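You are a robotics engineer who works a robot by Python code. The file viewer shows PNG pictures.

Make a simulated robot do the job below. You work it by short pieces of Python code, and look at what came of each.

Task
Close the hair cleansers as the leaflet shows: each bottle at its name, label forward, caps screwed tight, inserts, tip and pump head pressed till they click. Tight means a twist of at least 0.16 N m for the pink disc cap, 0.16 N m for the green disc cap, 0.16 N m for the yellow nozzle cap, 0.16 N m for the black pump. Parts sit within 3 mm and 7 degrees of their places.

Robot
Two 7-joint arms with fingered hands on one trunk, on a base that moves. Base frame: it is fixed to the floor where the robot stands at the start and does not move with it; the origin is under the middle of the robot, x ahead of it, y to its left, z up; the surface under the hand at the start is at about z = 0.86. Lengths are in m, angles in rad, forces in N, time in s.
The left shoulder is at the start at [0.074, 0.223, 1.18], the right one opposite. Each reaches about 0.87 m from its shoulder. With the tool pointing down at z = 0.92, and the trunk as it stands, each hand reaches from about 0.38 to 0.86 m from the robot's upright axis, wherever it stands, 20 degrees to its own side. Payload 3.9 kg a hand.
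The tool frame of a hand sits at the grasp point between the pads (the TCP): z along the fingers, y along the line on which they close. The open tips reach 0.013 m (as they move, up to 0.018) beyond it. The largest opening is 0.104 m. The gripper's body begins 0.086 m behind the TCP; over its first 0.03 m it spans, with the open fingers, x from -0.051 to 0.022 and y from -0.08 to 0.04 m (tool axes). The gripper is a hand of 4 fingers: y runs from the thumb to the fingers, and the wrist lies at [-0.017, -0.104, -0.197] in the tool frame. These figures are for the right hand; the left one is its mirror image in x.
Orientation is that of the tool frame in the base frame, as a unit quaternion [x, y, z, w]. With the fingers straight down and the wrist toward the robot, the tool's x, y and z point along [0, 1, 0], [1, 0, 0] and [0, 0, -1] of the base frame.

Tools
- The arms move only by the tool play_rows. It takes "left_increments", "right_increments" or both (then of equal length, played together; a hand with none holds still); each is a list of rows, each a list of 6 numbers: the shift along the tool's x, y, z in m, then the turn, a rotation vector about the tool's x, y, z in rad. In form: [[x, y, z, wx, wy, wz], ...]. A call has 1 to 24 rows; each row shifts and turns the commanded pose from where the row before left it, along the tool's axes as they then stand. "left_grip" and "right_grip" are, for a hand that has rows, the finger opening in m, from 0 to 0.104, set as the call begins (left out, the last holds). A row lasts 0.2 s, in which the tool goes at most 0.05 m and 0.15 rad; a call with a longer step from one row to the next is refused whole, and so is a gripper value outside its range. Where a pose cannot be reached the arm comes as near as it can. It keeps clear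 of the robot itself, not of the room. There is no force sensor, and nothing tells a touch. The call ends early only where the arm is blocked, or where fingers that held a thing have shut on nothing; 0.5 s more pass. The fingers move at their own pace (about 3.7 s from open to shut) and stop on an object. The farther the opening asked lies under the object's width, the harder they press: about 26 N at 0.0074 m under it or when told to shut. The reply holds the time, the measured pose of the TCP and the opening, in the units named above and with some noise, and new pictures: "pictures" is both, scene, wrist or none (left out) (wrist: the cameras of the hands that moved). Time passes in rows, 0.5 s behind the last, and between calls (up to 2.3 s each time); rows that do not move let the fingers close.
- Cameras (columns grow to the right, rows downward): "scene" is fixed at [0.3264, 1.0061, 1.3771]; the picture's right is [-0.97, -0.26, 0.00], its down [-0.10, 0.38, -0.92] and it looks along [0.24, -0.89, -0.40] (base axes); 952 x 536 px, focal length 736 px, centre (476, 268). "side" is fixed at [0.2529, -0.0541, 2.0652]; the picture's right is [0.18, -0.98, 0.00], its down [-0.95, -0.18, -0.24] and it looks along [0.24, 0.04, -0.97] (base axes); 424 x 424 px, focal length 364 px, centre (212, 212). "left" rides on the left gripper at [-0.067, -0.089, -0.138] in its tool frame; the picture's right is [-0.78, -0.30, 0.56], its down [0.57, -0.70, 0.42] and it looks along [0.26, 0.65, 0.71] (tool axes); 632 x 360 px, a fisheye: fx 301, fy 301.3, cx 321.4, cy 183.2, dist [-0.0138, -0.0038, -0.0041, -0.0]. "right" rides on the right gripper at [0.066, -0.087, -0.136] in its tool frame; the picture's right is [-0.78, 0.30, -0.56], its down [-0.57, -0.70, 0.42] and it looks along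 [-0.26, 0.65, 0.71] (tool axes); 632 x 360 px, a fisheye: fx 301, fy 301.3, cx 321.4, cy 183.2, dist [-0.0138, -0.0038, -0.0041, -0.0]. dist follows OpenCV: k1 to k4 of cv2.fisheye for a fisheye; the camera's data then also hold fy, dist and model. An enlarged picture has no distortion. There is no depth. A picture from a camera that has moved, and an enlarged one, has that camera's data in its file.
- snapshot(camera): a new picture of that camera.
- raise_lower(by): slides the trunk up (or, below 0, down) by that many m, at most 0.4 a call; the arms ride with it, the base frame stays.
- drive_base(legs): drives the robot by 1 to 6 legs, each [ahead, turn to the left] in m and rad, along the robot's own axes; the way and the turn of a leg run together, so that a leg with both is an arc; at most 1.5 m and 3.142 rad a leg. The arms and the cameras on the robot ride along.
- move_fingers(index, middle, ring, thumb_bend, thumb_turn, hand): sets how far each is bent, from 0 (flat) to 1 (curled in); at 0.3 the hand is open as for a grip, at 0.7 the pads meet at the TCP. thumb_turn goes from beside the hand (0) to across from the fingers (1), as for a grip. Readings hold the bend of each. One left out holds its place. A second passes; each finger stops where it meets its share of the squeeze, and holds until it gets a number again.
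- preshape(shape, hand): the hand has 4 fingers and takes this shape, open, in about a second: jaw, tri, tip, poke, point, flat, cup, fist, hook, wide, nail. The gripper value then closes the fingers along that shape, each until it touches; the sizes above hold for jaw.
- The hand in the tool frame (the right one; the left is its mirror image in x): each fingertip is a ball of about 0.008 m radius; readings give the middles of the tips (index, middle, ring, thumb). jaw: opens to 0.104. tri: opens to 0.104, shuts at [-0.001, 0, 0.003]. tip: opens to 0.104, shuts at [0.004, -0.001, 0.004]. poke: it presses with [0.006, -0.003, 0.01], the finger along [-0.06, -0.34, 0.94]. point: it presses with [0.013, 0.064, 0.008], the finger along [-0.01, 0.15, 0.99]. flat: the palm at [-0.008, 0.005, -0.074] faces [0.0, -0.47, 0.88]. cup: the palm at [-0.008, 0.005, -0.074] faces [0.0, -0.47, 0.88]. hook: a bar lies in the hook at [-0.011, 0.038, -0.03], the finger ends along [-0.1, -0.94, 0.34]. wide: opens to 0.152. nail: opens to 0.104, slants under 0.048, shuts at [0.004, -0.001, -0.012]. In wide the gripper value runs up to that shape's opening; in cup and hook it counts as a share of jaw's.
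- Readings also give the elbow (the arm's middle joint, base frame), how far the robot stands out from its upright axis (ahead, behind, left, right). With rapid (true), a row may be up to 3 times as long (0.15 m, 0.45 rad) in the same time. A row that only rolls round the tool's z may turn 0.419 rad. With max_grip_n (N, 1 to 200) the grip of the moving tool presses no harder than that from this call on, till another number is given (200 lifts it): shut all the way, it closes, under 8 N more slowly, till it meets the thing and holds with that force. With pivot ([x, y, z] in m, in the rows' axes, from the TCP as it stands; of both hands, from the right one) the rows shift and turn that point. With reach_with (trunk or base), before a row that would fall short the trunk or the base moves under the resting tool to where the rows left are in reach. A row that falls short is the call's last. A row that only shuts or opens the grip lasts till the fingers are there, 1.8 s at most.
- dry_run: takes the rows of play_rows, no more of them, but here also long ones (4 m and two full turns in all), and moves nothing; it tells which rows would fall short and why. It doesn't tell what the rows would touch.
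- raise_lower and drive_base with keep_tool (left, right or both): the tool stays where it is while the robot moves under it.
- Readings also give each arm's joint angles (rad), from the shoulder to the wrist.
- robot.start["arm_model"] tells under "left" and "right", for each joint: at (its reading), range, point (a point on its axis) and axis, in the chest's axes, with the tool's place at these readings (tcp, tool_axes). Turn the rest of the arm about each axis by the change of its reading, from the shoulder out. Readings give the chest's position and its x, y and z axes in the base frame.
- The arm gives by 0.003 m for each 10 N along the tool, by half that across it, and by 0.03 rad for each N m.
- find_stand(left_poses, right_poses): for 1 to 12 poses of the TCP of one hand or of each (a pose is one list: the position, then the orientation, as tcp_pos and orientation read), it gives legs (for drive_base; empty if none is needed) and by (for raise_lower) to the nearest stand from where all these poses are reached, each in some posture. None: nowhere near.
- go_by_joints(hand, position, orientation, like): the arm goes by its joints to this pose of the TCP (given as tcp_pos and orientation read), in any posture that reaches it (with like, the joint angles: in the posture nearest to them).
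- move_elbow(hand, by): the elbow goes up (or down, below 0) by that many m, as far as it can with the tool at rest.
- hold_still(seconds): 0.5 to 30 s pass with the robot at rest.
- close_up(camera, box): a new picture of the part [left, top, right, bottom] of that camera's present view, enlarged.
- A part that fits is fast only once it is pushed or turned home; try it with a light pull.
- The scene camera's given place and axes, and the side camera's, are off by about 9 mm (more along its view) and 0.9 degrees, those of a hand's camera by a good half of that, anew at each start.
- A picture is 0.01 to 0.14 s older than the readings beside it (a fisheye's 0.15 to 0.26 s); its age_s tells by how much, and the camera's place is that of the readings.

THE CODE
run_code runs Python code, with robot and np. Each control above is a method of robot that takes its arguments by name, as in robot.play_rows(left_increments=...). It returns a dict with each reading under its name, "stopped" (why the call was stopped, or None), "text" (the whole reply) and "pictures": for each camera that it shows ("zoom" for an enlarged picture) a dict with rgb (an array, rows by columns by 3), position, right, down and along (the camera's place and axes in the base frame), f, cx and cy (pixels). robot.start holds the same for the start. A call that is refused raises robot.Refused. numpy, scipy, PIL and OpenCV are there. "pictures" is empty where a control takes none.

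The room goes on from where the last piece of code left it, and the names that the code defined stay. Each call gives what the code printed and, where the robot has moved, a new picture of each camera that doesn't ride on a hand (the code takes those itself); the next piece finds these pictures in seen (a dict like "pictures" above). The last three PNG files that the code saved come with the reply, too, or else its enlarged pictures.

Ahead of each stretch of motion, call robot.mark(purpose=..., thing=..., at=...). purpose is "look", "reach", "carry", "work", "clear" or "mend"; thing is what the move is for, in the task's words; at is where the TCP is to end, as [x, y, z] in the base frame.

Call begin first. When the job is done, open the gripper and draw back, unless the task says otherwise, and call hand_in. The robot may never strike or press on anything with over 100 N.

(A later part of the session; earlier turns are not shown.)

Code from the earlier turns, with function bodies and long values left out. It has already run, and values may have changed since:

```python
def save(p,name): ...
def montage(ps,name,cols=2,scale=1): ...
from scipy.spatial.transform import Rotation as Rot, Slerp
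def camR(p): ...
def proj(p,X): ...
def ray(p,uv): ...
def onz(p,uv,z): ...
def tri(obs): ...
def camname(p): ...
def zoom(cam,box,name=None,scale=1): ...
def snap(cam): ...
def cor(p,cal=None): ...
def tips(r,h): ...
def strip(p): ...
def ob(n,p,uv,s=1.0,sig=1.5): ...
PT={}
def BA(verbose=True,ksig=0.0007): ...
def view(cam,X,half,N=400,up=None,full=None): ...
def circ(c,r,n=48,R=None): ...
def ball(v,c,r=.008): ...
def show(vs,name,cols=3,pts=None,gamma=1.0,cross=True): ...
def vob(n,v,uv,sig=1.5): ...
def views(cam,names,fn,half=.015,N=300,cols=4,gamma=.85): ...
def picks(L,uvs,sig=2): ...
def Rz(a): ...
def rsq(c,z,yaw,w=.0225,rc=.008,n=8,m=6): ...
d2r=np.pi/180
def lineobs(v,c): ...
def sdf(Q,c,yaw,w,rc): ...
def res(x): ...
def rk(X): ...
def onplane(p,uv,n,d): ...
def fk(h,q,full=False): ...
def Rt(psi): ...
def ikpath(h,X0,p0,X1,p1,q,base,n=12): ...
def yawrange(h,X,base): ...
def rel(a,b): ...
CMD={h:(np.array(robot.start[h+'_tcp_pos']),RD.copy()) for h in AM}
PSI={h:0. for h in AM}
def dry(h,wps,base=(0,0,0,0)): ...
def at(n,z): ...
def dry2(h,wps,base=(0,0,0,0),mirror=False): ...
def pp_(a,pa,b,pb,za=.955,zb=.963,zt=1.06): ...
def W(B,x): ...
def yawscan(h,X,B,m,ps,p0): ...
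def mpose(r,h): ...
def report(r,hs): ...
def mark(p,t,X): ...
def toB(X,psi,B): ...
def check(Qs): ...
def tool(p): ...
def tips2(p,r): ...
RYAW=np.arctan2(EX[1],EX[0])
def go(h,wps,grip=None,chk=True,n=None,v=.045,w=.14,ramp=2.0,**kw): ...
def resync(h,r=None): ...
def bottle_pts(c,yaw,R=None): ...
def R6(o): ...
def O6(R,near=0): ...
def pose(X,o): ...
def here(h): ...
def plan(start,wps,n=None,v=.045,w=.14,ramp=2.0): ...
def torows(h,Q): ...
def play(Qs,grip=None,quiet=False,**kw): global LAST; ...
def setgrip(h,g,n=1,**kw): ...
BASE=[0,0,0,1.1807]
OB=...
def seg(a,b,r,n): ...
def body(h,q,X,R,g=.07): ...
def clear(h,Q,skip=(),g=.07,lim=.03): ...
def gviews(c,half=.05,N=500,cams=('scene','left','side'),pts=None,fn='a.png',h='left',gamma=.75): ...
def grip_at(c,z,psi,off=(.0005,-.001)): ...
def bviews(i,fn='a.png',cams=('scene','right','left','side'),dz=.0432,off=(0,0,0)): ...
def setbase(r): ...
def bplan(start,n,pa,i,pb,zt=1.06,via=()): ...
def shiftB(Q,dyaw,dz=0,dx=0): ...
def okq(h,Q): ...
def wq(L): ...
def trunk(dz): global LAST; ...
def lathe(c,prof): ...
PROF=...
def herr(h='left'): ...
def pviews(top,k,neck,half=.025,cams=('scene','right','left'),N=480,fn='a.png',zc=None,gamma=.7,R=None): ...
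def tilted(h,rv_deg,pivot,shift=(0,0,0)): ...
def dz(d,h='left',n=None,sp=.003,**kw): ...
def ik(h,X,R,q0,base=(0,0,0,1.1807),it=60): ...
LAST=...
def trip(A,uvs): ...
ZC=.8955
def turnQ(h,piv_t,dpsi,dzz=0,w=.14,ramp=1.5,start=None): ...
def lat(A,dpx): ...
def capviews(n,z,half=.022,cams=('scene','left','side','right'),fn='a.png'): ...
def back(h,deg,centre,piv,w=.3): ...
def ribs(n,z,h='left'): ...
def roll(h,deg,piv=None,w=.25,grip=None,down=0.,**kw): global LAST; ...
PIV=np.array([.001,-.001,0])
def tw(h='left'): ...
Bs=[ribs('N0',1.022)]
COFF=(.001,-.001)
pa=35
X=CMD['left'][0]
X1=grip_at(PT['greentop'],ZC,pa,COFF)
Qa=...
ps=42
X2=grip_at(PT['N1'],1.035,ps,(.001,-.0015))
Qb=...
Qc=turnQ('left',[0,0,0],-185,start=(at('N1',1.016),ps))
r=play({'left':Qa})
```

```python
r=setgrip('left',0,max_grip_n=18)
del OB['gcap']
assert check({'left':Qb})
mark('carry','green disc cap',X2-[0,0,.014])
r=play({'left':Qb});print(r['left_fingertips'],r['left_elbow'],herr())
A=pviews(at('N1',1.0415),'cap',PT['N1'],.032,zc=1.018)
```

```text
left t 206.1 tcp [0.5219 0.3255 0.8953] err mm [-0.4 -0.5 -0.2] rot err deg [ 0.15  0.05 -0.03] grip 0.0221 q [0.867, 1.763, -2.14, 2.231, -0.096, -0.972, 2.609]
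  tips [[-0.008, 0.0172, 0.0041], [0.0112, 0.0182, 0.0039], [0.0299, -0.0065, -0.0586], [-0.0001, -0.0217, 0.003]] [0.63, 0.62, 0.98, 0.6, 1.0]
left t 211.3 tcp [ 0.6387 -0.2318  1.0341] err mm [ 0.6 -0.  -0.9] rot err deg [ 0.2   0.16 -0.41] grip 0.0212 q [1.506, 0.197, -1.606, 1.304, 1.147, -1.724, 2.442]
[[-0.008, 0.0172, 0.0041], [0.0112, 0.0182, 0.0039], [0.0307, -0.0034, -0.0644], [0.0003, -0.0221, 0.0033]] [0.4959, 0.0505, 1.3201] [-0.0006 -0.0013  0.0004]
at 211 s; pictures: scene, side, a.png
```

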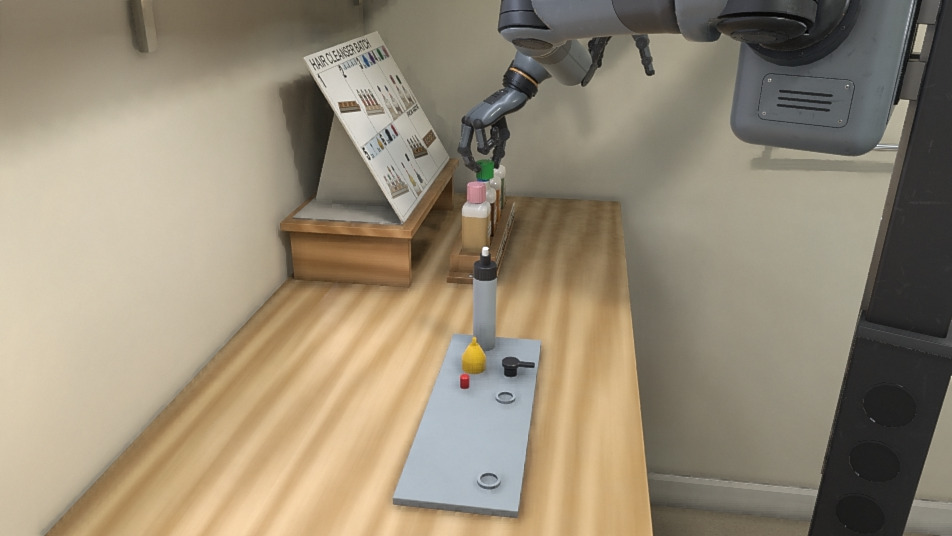

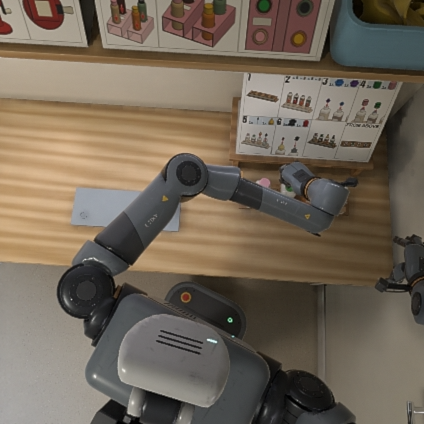

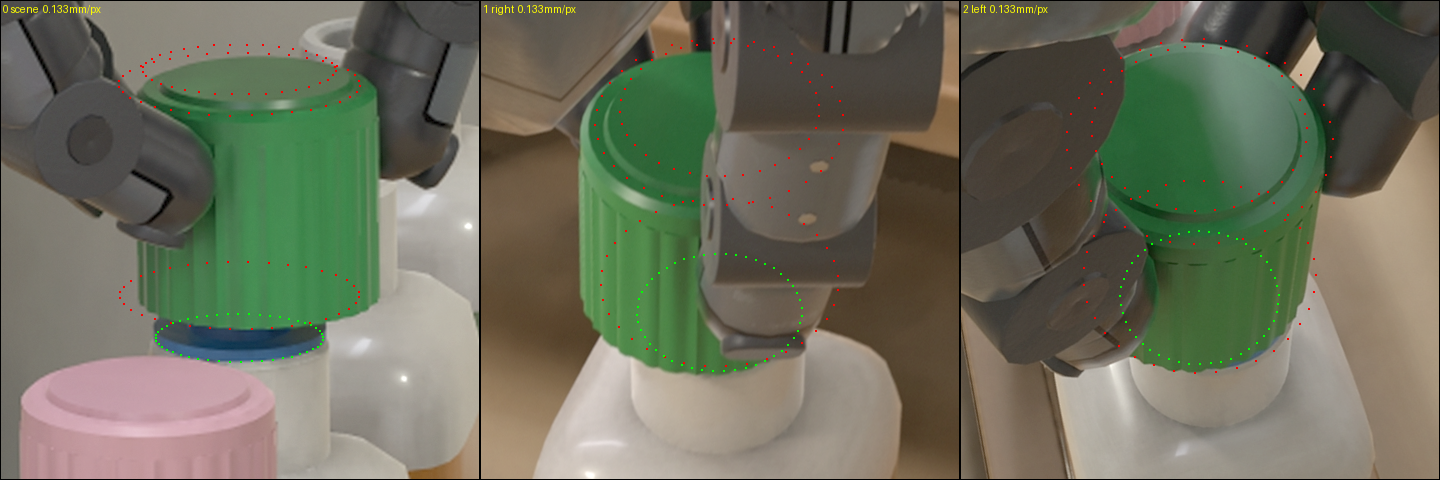

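```python
d=-lat(A,[18.5,-14,-21.5])
X,o=here('left');print('pivot est',R6(o).T@(at('N1',X[2])-(X+d)))
mark('work','green disc cap',X+d-[0,0,.02])
r=go('left',[(X+d-[0,0,.0015],o,.001,.003),(X+d-[0,0,.015],o,0,.004)],ramp=1);e=herr();print(e,r['left_fingertips'])
B0=ribs('N1',1.025)
assert e[2]<.0045
PIV=np.array([.001,-.002,0])
roll('left',185,PIV,w=.2,down=.0012)
B1=ribs('N1',1.025)
show([B0[0],B1[0],B0[1],B1[1]],'a.png',4,None,.7,False)
```

```text
offset mm [-2.76  0.71] res [ 0.03 -0.01  0.04]
pivot est [ 0.0034 -0.0031  0.    ]
left t 212.7 tcp [ 0.6405 -0.2331  1.0218] err mm [-0.4 -0.6  1.8] rot err deg [0.05 0.1  0.1 ] grip 0.0212 q [1.485, 0.171, -1.62, 1.257, 1.133, -1.705, 2.44]
[-0.0012 -0.0006  0.0019] [[-0.008, 0.0172, 0.0041], [0.0112, 0.0182, 0.0039], [0.0307, -0.0034, -0.0644], [0.0003, -0.0221, 0.0033]]
left t 216.9 tcp [ 0.6357 -0.2328  1.0194] err mm [-0.8  0.7  0.6] rot err deg [-0.36 -0.21  0.02] grip 0.0208 q [1.391, 0.264, -1.292, 0.815, 2.103, -1.36, -1.529]
   psi -143.0 cam err [ 0.5 -0.3  1.1] twist deg 0.04 [[-0.008, 0.0172, 0.0041], [0.0112, 0.0182, 0.0039], [0.0307, -0.0034, -0.0644], [0.0009, -0.0221, 0.0029]]
at 217 s; pictures: scene, side, a.png
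```

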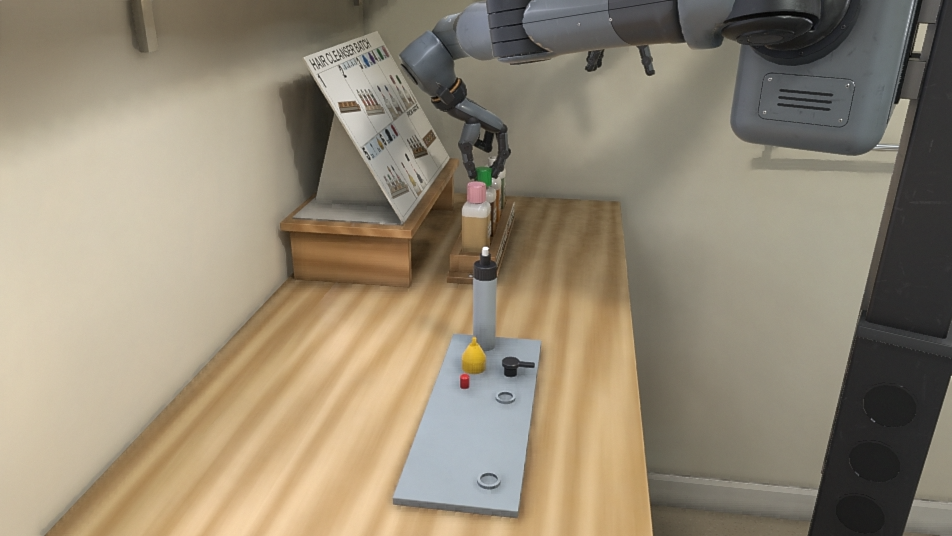

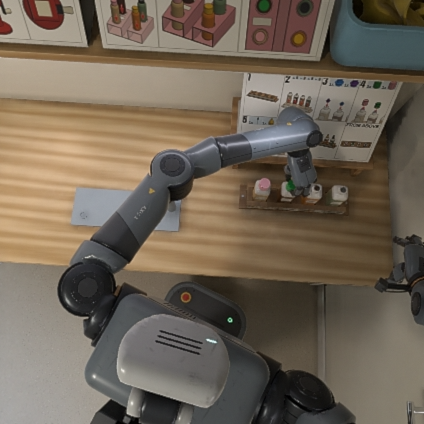

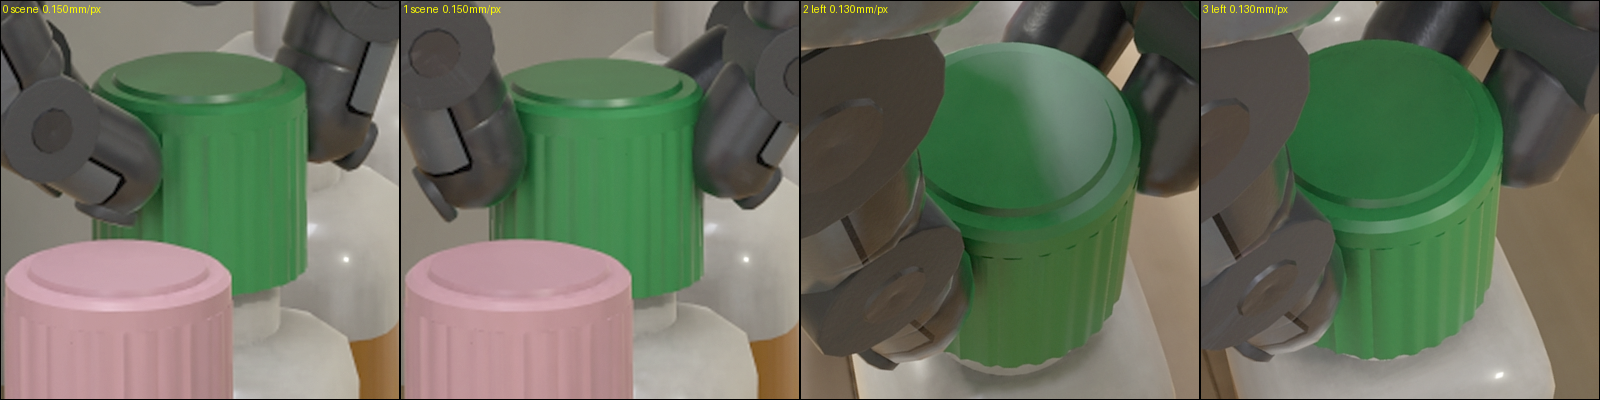

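```python
PIV=np.array([.001,-.0015,0]);C1=[.6383,-.2330]
setgrip('left',.044)
back('left',187,C1,PIV)
setgrip('left',0)
roll('left',187,PIV,w=.2,down=.0022)
B0=ribs('N1',1.025)
assert abs(LAST['twist'])<.4 and np.linalg.norm(herr()[:2])<.003
setgrip('left',.044)
back('left',187,C1,PIV)
setgrip('left',0,max_grip_n=200)
roll('left',140,PIV,w=.2,down=.002)
B1=ribs('N1',1.025)
show([B0[0],B1[0],B0[1],B1[1]],'a.png',4,None,.7,False)
```

```text
left t 218.5 tcp [ 0.6374 -0.2347  1.0173] err mm [ 0.9 -1.2 -1.5] rot err deg [-0.21  0.1   0.02] grip 0.0447 q [1.389, 0.258, -1.288, 0.808, 2.103, -1.365, -1.531]
  tips [[-0.0098, 0.0307, 0.0047], [0.0106, 0.0288, 0.0038], [0.0302, -0.0073, -0.0544], [-0.0001, -0.0308, 0.0032]] [0.53, 0.53, 0.95, 0.53, 1.0]
left t 222.1 tcp [ 0.6397 -0.2325  1.0191] err mm [-0.4  0.2  0.3] rot err deg [-0.19 -0.17  0.1 ] grip 0.0444 q [1.477, 0.157, -1.616, 1.236, 1.136, -1.714, 2.464]
   psi 44.0 cam err [ 0.3 -1.8  1.2] twist deg -0.08 [[-0.0098, 0.0307, 0.0047], [0.0106, 0.0288, 0.0038], [0.0299, -0.0069, -0.0532], [-0.0001, -0.0308, 0.0032]]
left t 223.8 tcp [ 0.6397 -0.2325  1.019 ] err mm [-0.4  0.2  0.2] rot err deg [-0.04 -0.11 -0.05] grip 0.0248 q [1.478, 0.155, -1.618, 1.234, 1.136, -1.714, 2.463]
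  tips [[-0.0087, 0.0195, 0.0036], [0.0109, 0.0195, 0.0037], [0.0311, -0.0076, -0.0592], [-0.0002, -0.0209, 0.0037]] [0.61, 0.62, 0.99, 0.6, 1.0]
left t 228.0 tcp [ 0.6351 -0.2322  1.0165] err mm [-1.4  0.9 -0.1] rot err deg [-0.21  0.36  0.13] grip 0.0223 q [1.395, 0.264, -1.309, 0.813, 2.124, -1.354, -1.534]
   psi -143.0 cam err [-2.   0.4  0.6] twist deg 0.22 [[-0.0078, 0.0196, 0.0044], [0.0116, 0.0178, 0.003], [0.0299, -0.0046, -0.0658], [-0.0002, -0.0209, 0.0037]]
left t 229.5 tcp [ 0.6352 -0.2326  1.0163] err mm [-1.3  0.5 -0.3] rot err deg [-0.15  0.2   0.13] grip 0.0443 q [1.396, 0.264, -1.309, 0.813, 2.124, -1.354, -1.532]
  tips [[-0.0086, 0.0297, 0.0042], [0.0112, 0.0299, 0.0046], [0.0303, -0.0064, -0.0546], [-0.0003, -0.0316, 0.0037]] [0.53, 0.53, 0.96, 0.53, 1.0]
left t 233.3 tcp [ 0.6379 -0.2329  1.0161] err mm [-2.2 -0.2 -0.5] rot err deg [-0.11  0.04 -0.05] grip 0.0444 q [1.473, 0.152, -1.614, 1.23, 1.134, -1.716, 2.461]
   psi 44.0 cam err [-0.8 -1.5  0.2] twist deg -0.02 [[-0.0086, 0.0297, 0.0042], [0.0112, 0.0299, 0.0046], [0.03, -0.0077, -0.0542], [-0.0003, -0.0306, 0.0029]]
left t 235.0 tcp [ 0.638 -0.233  1.016] err mm [-2.1 -0.3 -0.6] rot err deg [-0.11  0.04 -0.16] grip 0.023 q [1.473, 0.154, -1.614, 1.232, 1.134, -1.716, 2.459]
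  tips [[-0.0092, 0.02, 0.0037], [0.011, 0.019, 0.003], [0.0297, -0.0064, -0.0596], [0.0002, -0.0201, 0.0028]] [0.61, 0.62, 0.99, 0.61, 1.0]
left t 238.4 tcp [ 0.6368 -0.234   1.0168] err mm [-0.3  0.4  2.2] rot err deg [ 0.1  -0.23 -0.07] grip 0.022 q [1.518, 0.614, -1.679, 1.482, 1.946, -0.559, -0.456]
   psi -96.0 cam err [-0.6 -0.4  0.9] twist deg 0.03 [[-0.0092, 0.0189, 0.0043], [0.011, 0.019, 0.003], [0.0299, -0.0049, -0.064], [0.0011, -0.02, 0.0036]]
at 238 s; pictures: scene, side, a.png
```

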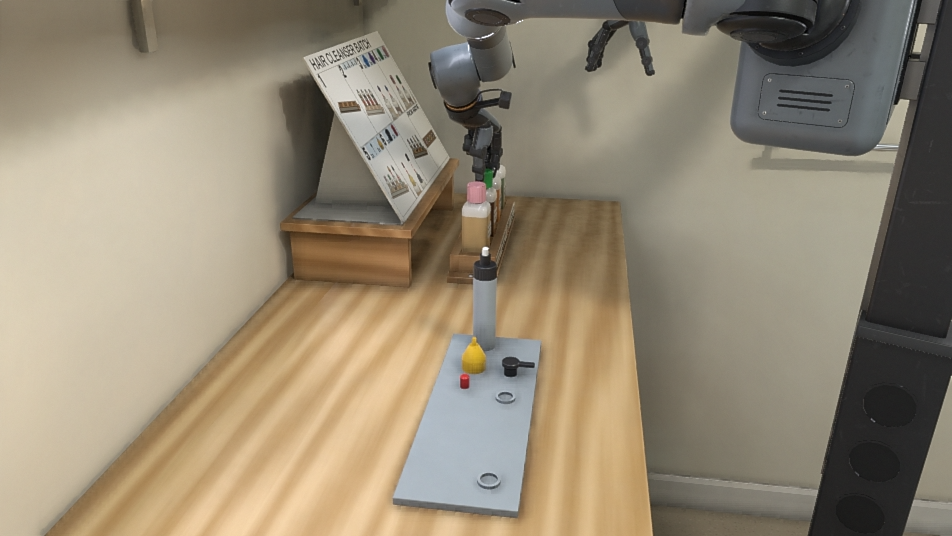

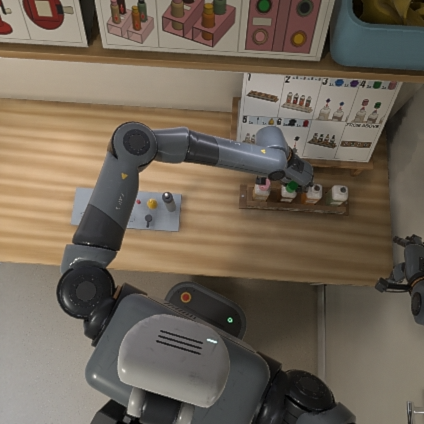

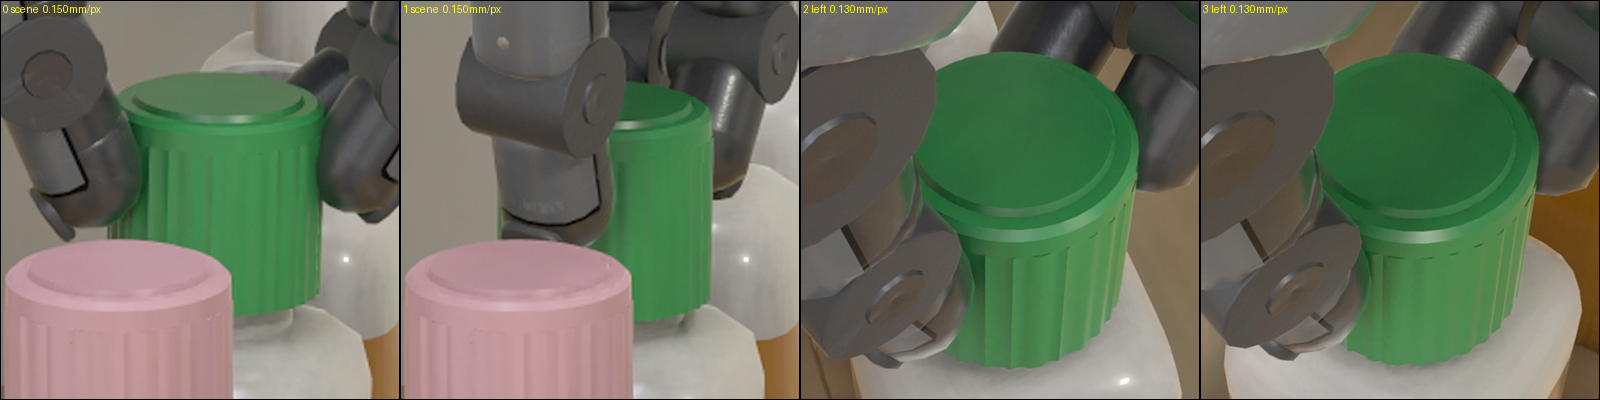

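```python
Bs=[B1]
for a in (28,12,10):
    roll('left',a,PIV,w=.12);Bs.append(ribs('N1',1.025));print(tw())
    if np.mean(tw())>.6: break
show([b[0] for b in Bs]+[b[1] for b in Bs],'a.png',len(Bs),None,.7,False)
```

```text
left t 240.3 tcp [ 0.636  -0.2342  1.0155] err mm [-0.6 -0.5  0.9] rot err deg [ 0.11 -0.03 -0.08] grip 0.0216 q [1.381, 0.447, -1.398, 1.126, 2.108, -1.042, -1.161]
   psi -124.0 cam err [ 0.7 -0.7 -0.2] twist deg 0.14 [[-0.0094, 0.0197, 0.0044], [0.0107, 0.0179, 0.0042], [0.0304, -0.0036, -0.0642], [-0.0032, -0.0205, 0.0031]]
[np.float64(0.14), np.float64(-0.08)]
left t 241.3 tcp [ 0.6357 -0.234   1.0153] err mm [-0.8 -0.7  0.7] rot err deg [ 0.11 -0.04  0.35] grip 0.0216 q [1.377, 0.339, -1.335, 0.942, 2.115, -1.236, -1.391]
   psi -136.0 cam err [-0.8 -0.2 -0.1] twist deg 0.35 [[-0.0094, 0.0197, 0.0044], [0.0107, 0.0179, 0.0042], [0.0304, -0.0036, -0.0642], [-0.0015, -0.0198, 0.0023]]
[np.float64(0.35), np.float64(0.35)]
left t 242.2 tcp [ 0.6365 -0.2343  1.0151] err mm [ 0.  -1.3  0.5] rot err deg [-0.05 -0.1   0.56] grip 0.0213 q [1.395, 0.215, -1.288, 0.737, 2.096, -1.398, -1.59]
   psi -146.0 cam err [ 1.6  0.3 -0.4] twist deg 0.62 [[-0.0094, 0.0197, 0.0044], [0.0107, 0.0179, 0.0042], [0.0304, -0.0036, -0.0642], [-0.0015, -0.0198, 0.0023]]
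[np.float64(0.62), np.float64(0.56)]
at 242 s; pictures: scene, side, a.png
```

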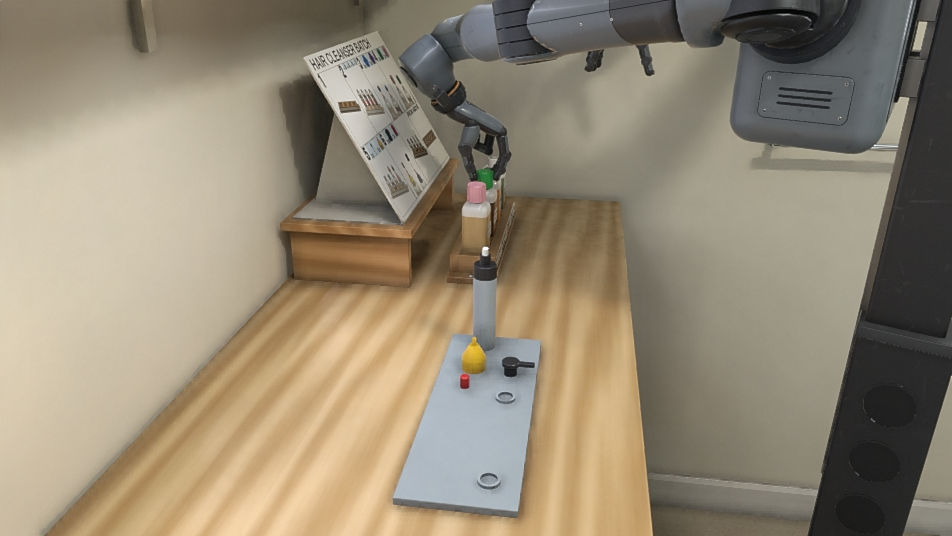

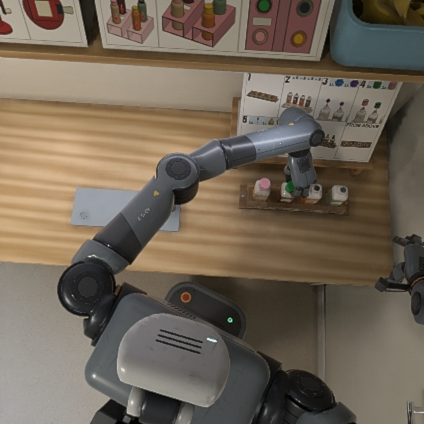

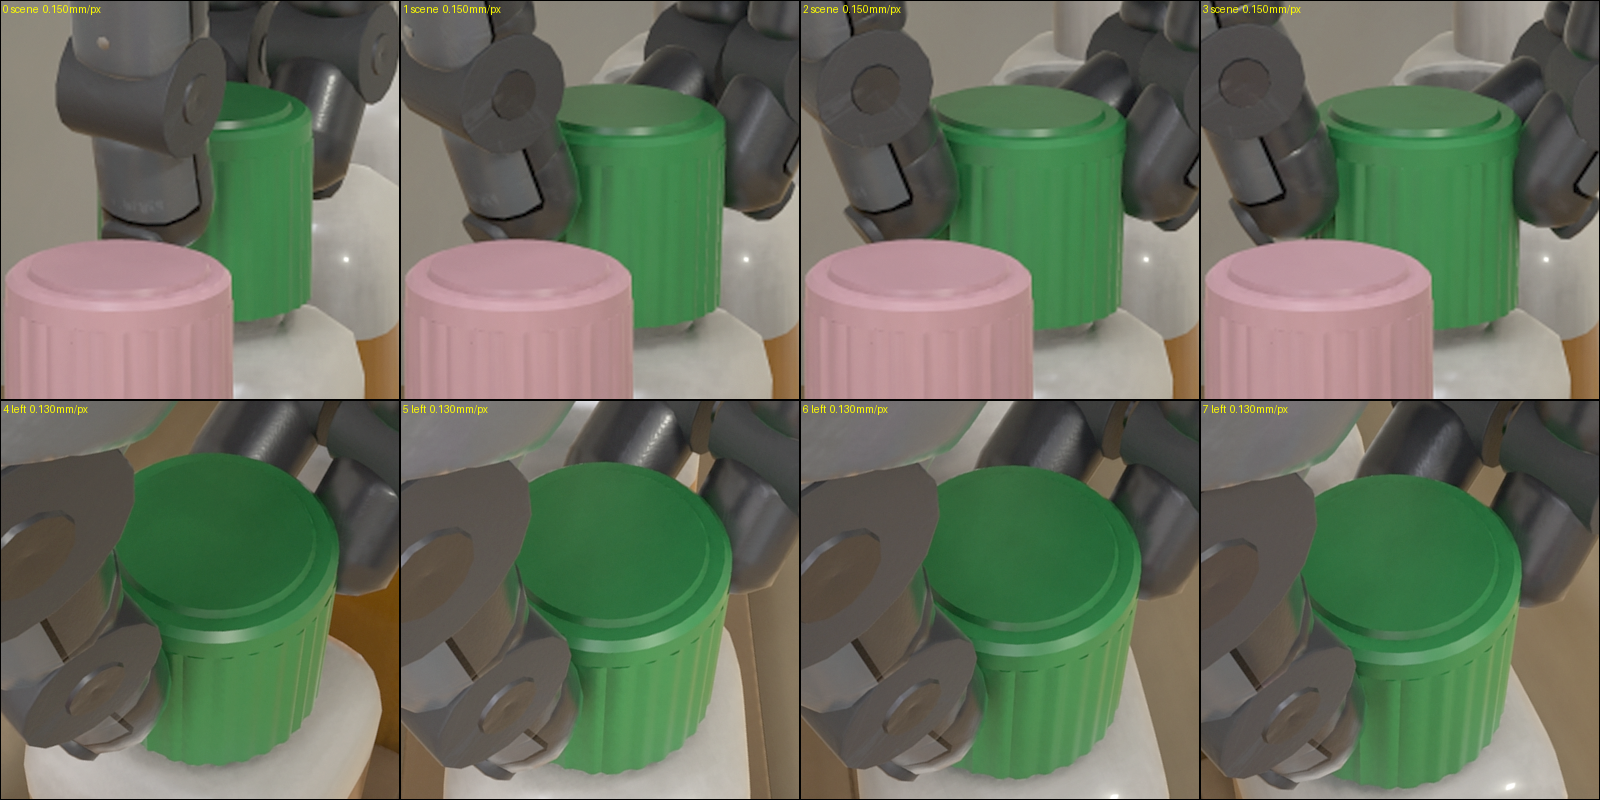

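```python
roll('left',6,PIV,w=.12);print('loaded',tw());B0=ribs('N1',1.025)
mark('clear','green disc cap',at('N1',1.055))
setgrip('left',.044);print('released',tw(),LAST['chest position']);B1=ribs('N1',1.025);setbase(LAST)
show([B0[0],B1[0],B0[1],B1[1]],'a.png',4,None,.7,False)
OB['N1']=(at('N1',1.022),.016)
for n in('stem','headtop','redtop'): d=PT[n]-PT['yeltop'];print(n,np.hypot(*d[:2]).round(4),(np.arctan2(d[1],d[0])/d2r).round())
```

```text
left t 243.4 tcp [ 0.6371 -0.2343  1.0141] err mm [ 0.6 -1.5 -0.5] rot err deg [0.12 0.2  0.82] grip 0.0212 q [1.424, 0.079, -1.243, 0.497, 2.061, -1.524, -1.751]
   psi -152.0 cam err [ 1.3 -0.7  0.8] twist deg 0.77 [[-0.0094, 0.0197, 0.0044], [0.0114, 0.0173, 0.0033], [0.0304, -0.0036, -0.0642], [-0.0012, -0.0208, 0.0014]]
loaded [np.float64(0.77), np.float64(0.82)]
left t 244.9 tcp [ 0.6361 -0.2332  1.0137] err mm [-0.4 -0.4 -0.9] rot err deg [ 0.31  0.08 -0.26] grip 0.0439 q [1.422, 0.079, -1.244, 0.499, 2.059, -1.532, -1.761]
  tips [[-0.0092, 0.0302, 0.0043], [0.0119, 0.0297, 0.0037], [0.0296, -0.0072, -0.0554], [-0.0005, -0.031, 0.0033]] [0.53, 0.53, 0.95, 0.53, 1.0]
released [np.float64(-0.05), np.float64(-0.26)] [0.092, -0.01, 1.3428]
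stem 0.0638 -88.0
headtop 0.0508 179.0
redtop 0.0476 91.0
at 245 s; pictures: scene, side, a.png
```

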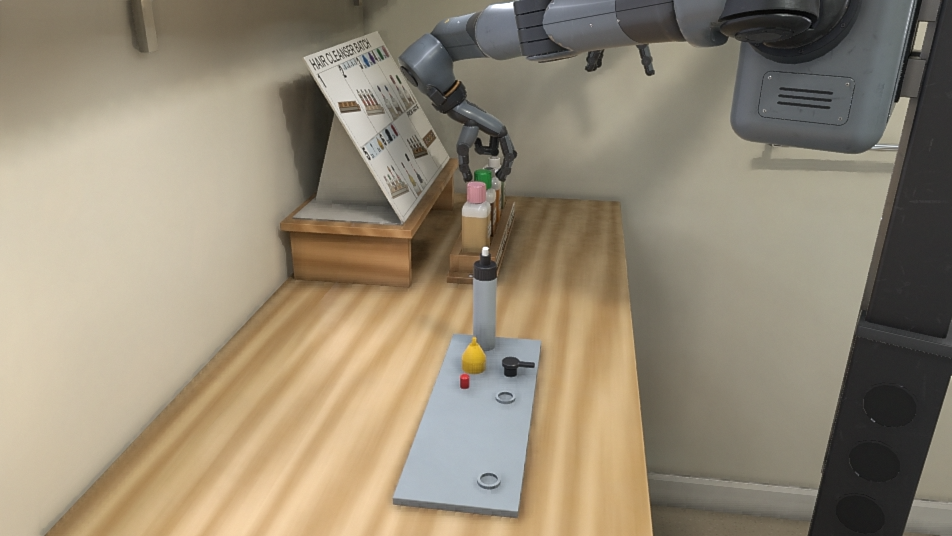

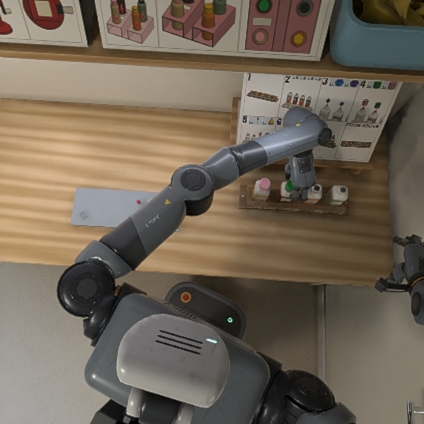

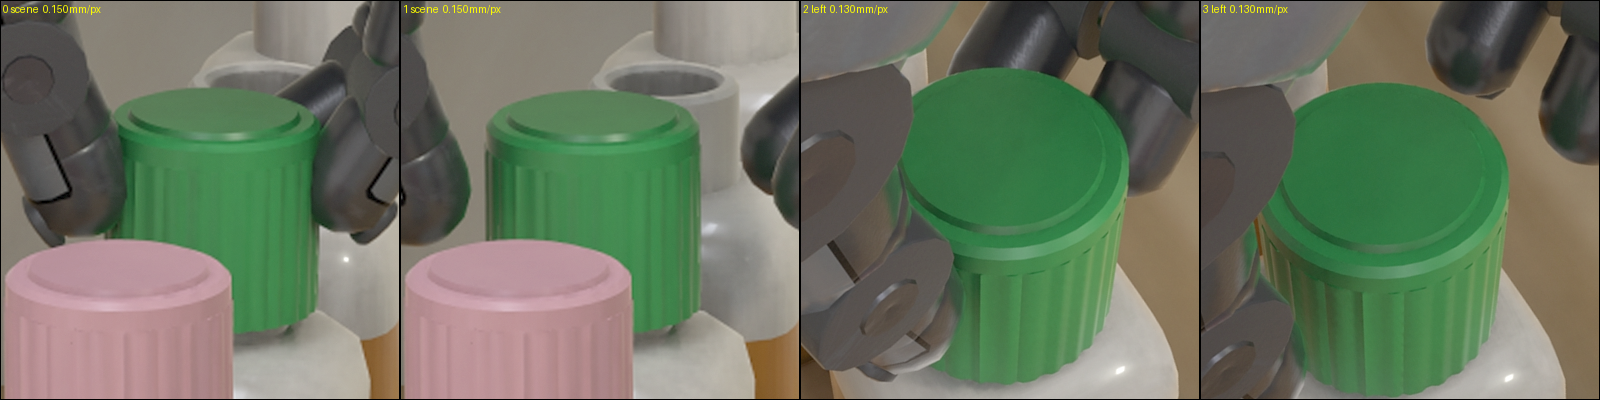

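```python
def both(QL,QR,delay=0):
    QR=np.r_[np.repeat([np.r_[here('right')]],delay,0),QR] if delay>0 else QR
    QL=np.r_[np.repeat([np.r_[here('left')]],-delay,0),QL] if delay<0 else QL
    N=max(len(QL),len(QR));f=lambda Q: np.r_[Q,np.repeat(Q[-1:],N-len(Q),0)]
    return {'left':f(QL),'right':f(QR)}
def armgap(Qs):
    q={h:np.array(LAST[h+'_joint angles']) for h in Qs};best=(9,)
    for i in range(len(Qs['left'])):
        S={}
        for h in Qs:
            x=Qs[h][i];R=R6(x[3:]);q[h],e=ik(h,x[:3],R,q[h],BASE);S[h]=[(k,c,r) for k,L_ in body(h,q[h],x[:3],R,.046).items() for c,r in L_]
        for k1,c1,r1 in S['left']:
            for k2,c2,r2 in S['right']:
                d=np.linalg.norm(c1-c2)-r1-r2
                if d<best[0]: best=(round(float(d),3),k1,k2,i)
    return best
X=CMD['left'][0];WAIT=np.array([.64,.36,1.01])
QL=plan(here('left'),[(X+[0,0,.045],-146,.02,.03),([.645,.08,1.055],-60,.1),(WAIT,20)],w=.148,ramp=1.2)
ROFF=(-.001,-.001);pr_=25;ZP=.9935
X1=grip_at(PT['stem'],ZP,pr_,ROFF)
QR=plan(here('right'),[(X1+[0,0,.075],pr_,.03),(X1+[0,0,.03],pr_,0,.02)],v=.04)
Qs=both(QL,QR,len(QL)-len(QR));print(len(QL),len(QR),check(Qs),armgap(Qs),clear('left',QL,skip=('N1','P1'),g=.044),clear('right',QR,g=.046))
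pe=-3;X2=grip_at(PT['N3'],1.01,pe,ROFF)
Q2=plan((QR[-1,:3],pr_),[(X1,pr_,0),(X1+[0,0,.15],pr_,.02),(X2+[0,0,.15],pe,.02),(X2,pe)]);Q3=turnQ('right',[0,0,0],-187,start=(X2,pe))
Qall=both(QL,np.r_[Qs['right'],Q2,Q3]);print(check(Qall),clear('right',Qall['right'],g=.046,skip=('pump','N3','P3'),lim=.05))
```

```text
23 20 True (0.056, 'cam', 'palm', 19) {'N0': (0.023, 'fing', 5)} {'pump': (0.004, 'thumb', 18)}
69 rows: ['right hand would fall short: row 22, 23, 24 (row 22: joint 5 at its end (1 is at the shoulder); short by 0.001 m and 0.07 rad; no clear posture reaches the last pose from here; it does with the base 0.1 m ahead and 0.0 to the left; it does with the tool turned by [-0.087, -0.524, 0.0] rad about the base axes; with reach_with the robot looks for a place from which the rows are in reach)']
False {'wallR': (0.042, 'elbow', 9), 'P2': (0.018, 'thumb', 53), 'N2': (0.024, 'thumb', 53)}
at 245 s; pictures: scene, side
```

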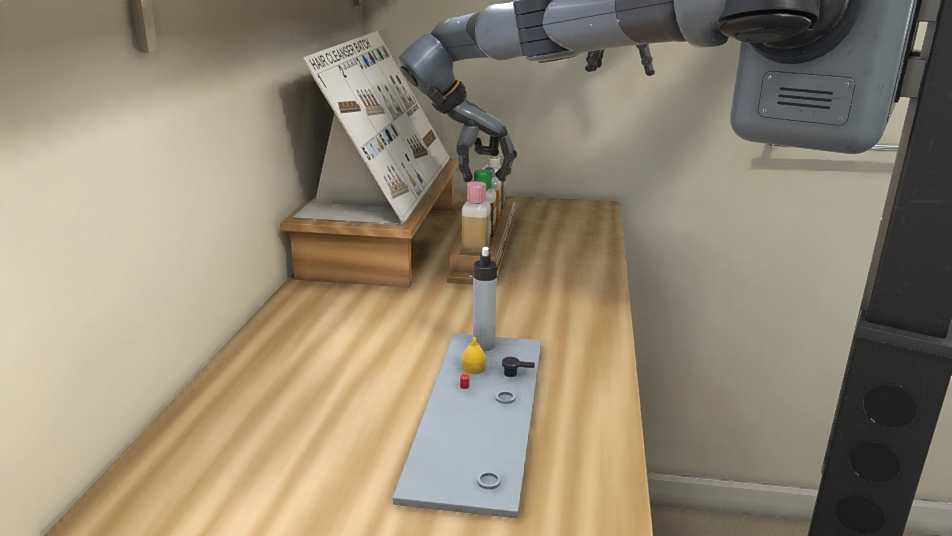

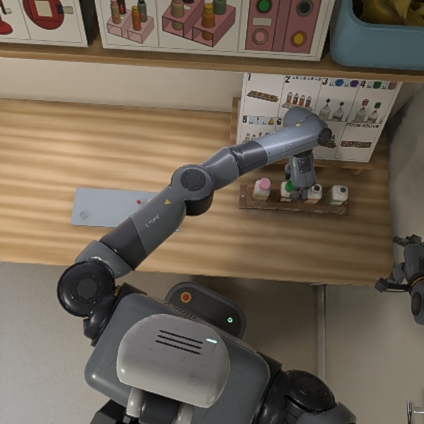

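```python
mark('reach','black pump',X1)
r=robot.preshape(shape='tri',hand='right');LAST=r
WAIT=np.array([.64,.385,1.01])
QL=plan(here('left'),[(X+[0,0,.045],-146,.02,.03),([.645,.08,1.055],-60,.1),(WAIT,20)],w=.148,ramp=1.2)
QR=plan(here('right'),[(X1+[0,0,.08],pr_,.03),(X1+[0,0,.02],pr_,0,.02)],v=.04)
Qs=both(QL,QR,len(QL)-len(QR));assert check(Qs)
r=play(Qs,{'right':.048});print(herr('right'),r['right_elbow'],r['right_fingertips'])
PROF['pump']=[(.003,0),(.0075,-.01),(.015,-.024),(.016,-.040)]
A=gviews(PT['stem']-[0,0,.02],.04,450,('scene','right','left'),lathe(PT['stem'],PROF['pump']),h='right')
L=views('right',['stem','yeltop','headtop'],'b.png')+views('side',['N2','N3'],'b.png');show(L,'b.png',5)
```

```text
left t 250.9 tcp [0.6412 0.3858 1.0096] err mm [ 1.2  0.8 -0.4] rot err deg [-0.16 -0.03 -0.21] grip 0.0439 q [1.07, 2.049, -1.955, 2.131, 0.342, -0.531, 1.869]
right t 250.9 tcp [0.5403 0.1292 1.0144] err mm [ 0.4 -0.1  0.9] rot err deg [0.16 0.04 0.  ] grip 0.0472 q [1.206, 0.112, -1.26, 1.513, -2.487, 1.196, -2.19]
[-0.0001  0.0006  0.0003] [0.3844, -0.269, 1.2421] [[0.0099, 0.0312, 0.0037], [-0.0111, 0.0313, 0.0032], [-0.0304, -0.007, -0.0534], [0.0001, -0.0334, 0.0037]]
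at 251 s; pictures: scene, side, a.png, b.png
```

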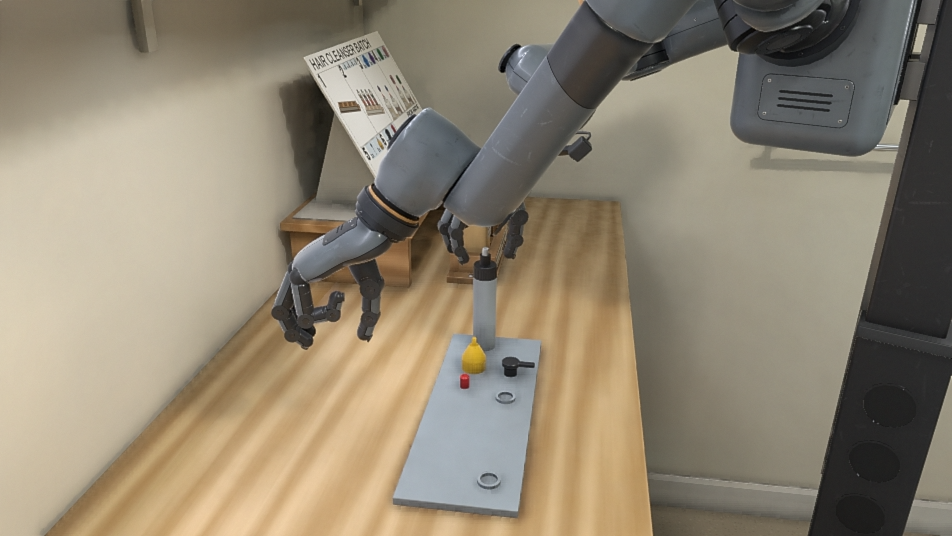

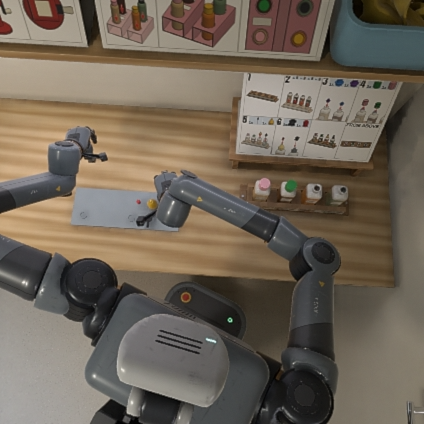

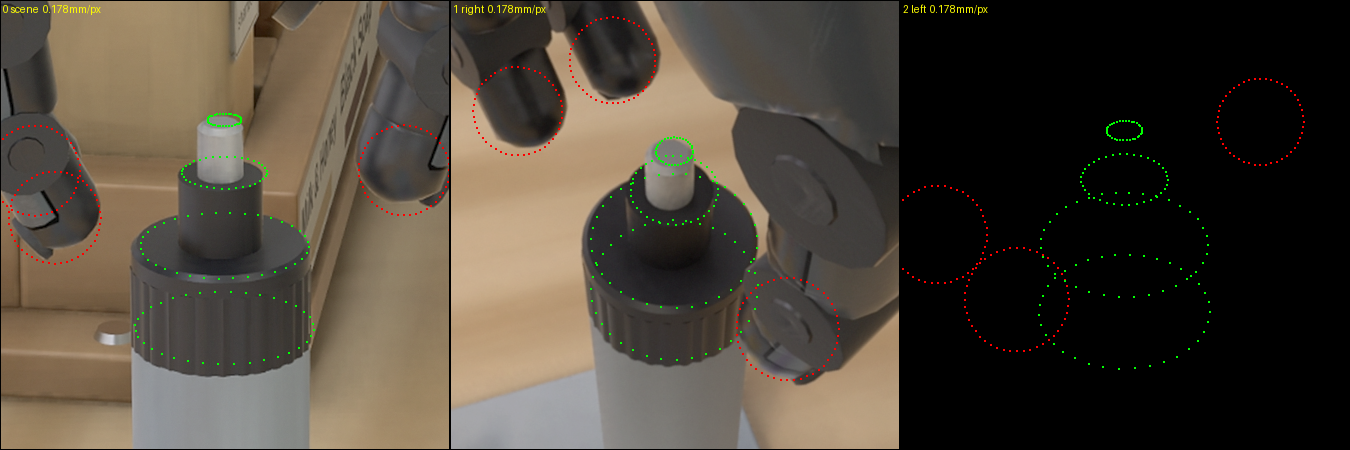

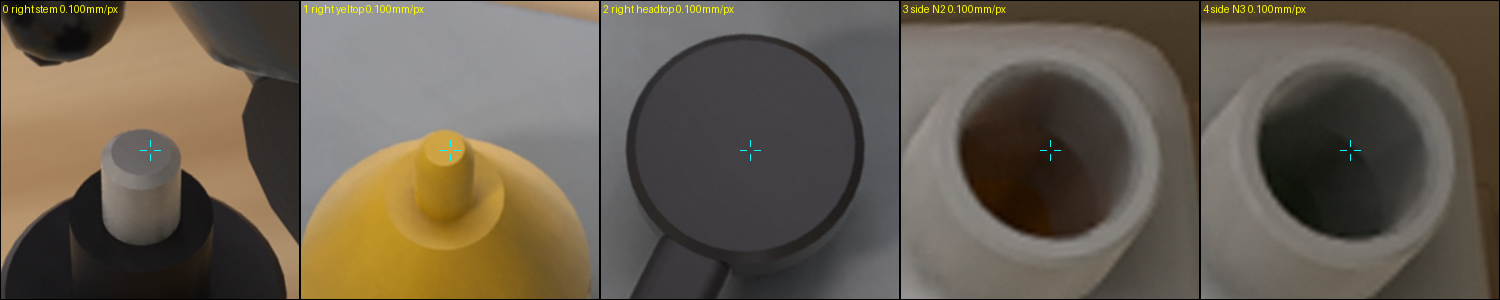

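```python
PROF['pump']=[(.003,0),(.0075,-.01),(.015,-.0245),(.016,-.0424)]
d=onz(L[0],(141,153),PT['stem'][2]-.001)-PT['stem']-herr('right');d[2]=0;print(d)
X1=grip_at(PT['stem'],.9912,pr_,ROFF)+d
go('right',[(X1,pr_,0,.012)],ramp=1.2)
setgrip('right',0,max_grip_n=20)
A0=gviews(PT['stem']-[0,0,.025],.04,450,('scene','right'),lathe(PT['stem'],PROF['pump']),h='right',fn='b.png')
OB['pump']=(at('stem',.979),.016)
mark('carry','black pump',X2)
r=go('right',[(X1+[0,0,.135],pr_,0,.025)]);print(r['right_fingertips'],herr('right'))
c=PT['stem']+[0,0,.135]
A=[view('scene',c-[0,0,.1],.11,600),view('right',c-[0,0,.08],.07,600)]
show(A,'a.png',2,lathe(c,PROF['pump'])+[np.array([c-[0,0,z] for z in np.arange(.05,.18,.01)])],.8,False)
```

```text
[0.0007 0.0002 0.    ]
right t 252.0 tcp [0.5401 0.1294 0.9909] err mm [-0.5 -0.1 -0.3] rot err deg [0.16 0.04 0.  ] grip 0.0472 q [1.183, 0.098, -1.297, 1.477, -2.512, 1.154, -2.182]
right t 253.9 tcp [0.54   0.1295 0.9911] err mm [-0.6  0.  -0.1] rot err deg [0.16 0.04 0.  ] grip 0.0241 q [1.183, 0.098, -1.297, 1.478, -2.512, 1.154, -2.18]
  tips [[0.0085, 0.0203, 0.0043], [-0.0107, 0.0202, 0.0042], [-0.0301, -0.0073, -0.0592], [-0.0022, -0.0199, 0.0033]] [0.61, 0.61, 0.99, 0.61, 1.0]
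right t 256.0 tcp [0.5406 0.1278 1.1274] err mm [ 0.  -1.7  1.2] rot err deg [0.16 0.04 0.  ] grip 0.023 q [1.354, 0.147, -1.089, 1.588, -2.327, 1.37, -2.236]
[[0.0085, 0.0203, 0.0043], [-0.0114, 0.0186, 0.0024], [-0.03, -0.0044, -0.0658], [0.0005, -0.02, 0.0031]] [-0.0015  0.001  -0.0007]
at 256 s; pictures: scene, side, b.png, a.png
```

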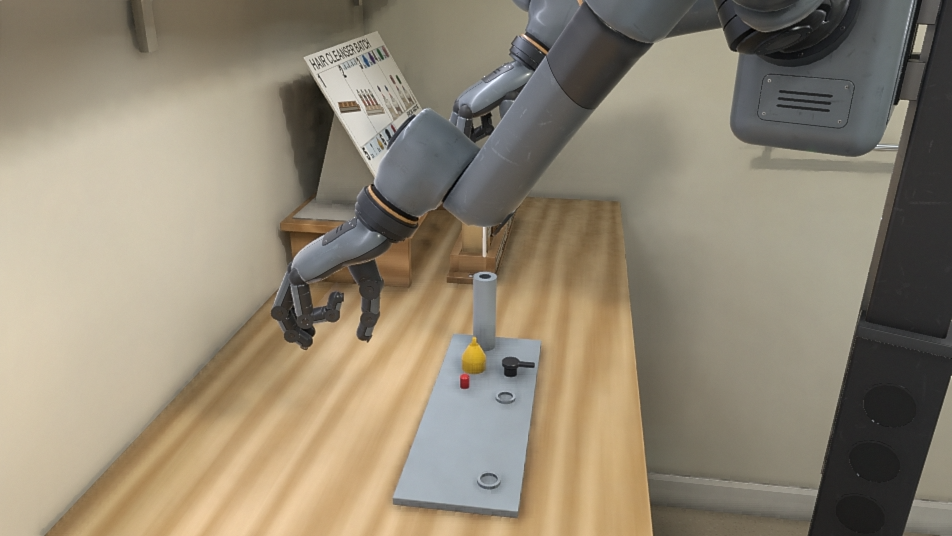

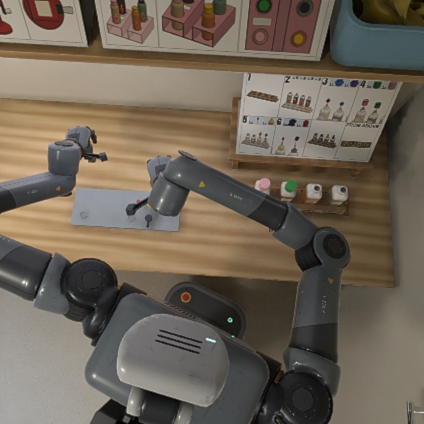

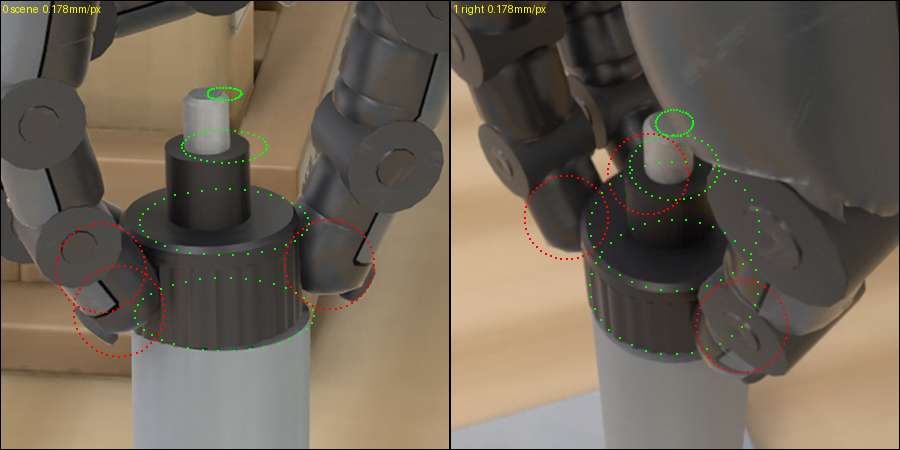

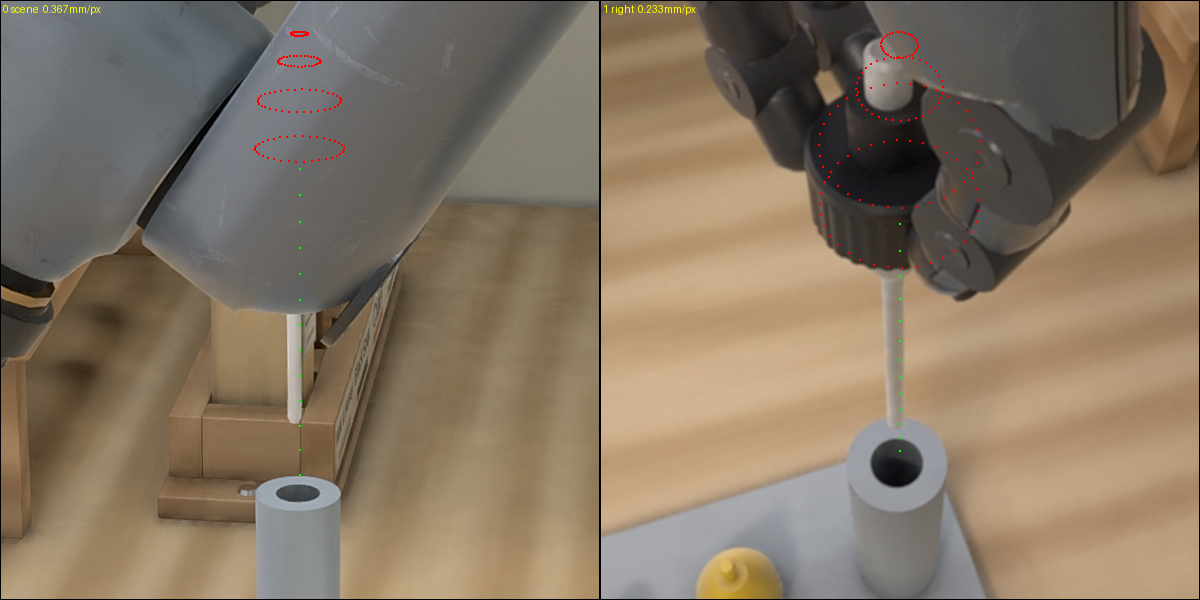

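```python
pe=-3;ROFF2=(-.001,.0005);X2=grip_at(PT['N3'],1.133,pe,ROFF2)
QR=plan(here('right'),[([.585,-.08,1.156],13,.06,.032),(X2+[0,0,.022],pe,.015,.032),(X2,pe,0,.012)])
QL=plan(here('left'),[([.53,.30,.94],33)],n=12)
Qs=both(QL,QR,len(QL)-len(QR));print(len(QR),armgap(Qs),clear('right',QR,g=.03,lim=.05),clear('left',QL,g=.044));assert check(Qs)
r=play(Qs);print(herr('right'),r['right_elbow'],r['right_fingertips'])
c=at('N3',1.133+.0302)
A=[view('scene',c-[0,0,.03],.04,400),view('right',c-[0,0,.025],.035,400),view('scene',at('N3',1.015),.025,400),view('right',at('N3',1.012),.025,400)]
show(A,'a.png',4,lathe(c,PROF['pump'])+[np.array([c-[0,0,z] for z in np.arange(.048,.149,.01)]),circ(PT['N3'],.0112)],.8,False)
```

```text
21 (0.112, 'cam', 'fing', 0) {} {}
left t 260.7 tcp [0.5306 0.2997 0.941 ] err mm [ 0.6 -0.3  1. ] rot err deg [-0.11 -0.2  -0.13] grip 0.0439 q [0.913, 1.866, -2.087, 2.377, -0.026, -1.011, 2.466]
right t 260.7 tcp [ 0.6552 -0.3923  1.1331] err mm [ 0.  -1.9  0.1] rot err deg [0.08 0.08 0.08] grip 0.0231 q [0.93, 1.143, -0.759, 1.527, -1.925, 1.073, -2.826]
[-0.0022  0.0009 -0.0003] [0.2248, -0.5119, 1.3085] [[0.0085, 0.0203, 0.0043], [-0.0114, 0.0186, 0.0024], [-0.03, -0.0044, -0.0658], [-0.0008, -0.0199, 0.0029]]
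at 261 s; pictures: scene, side, a.png
```

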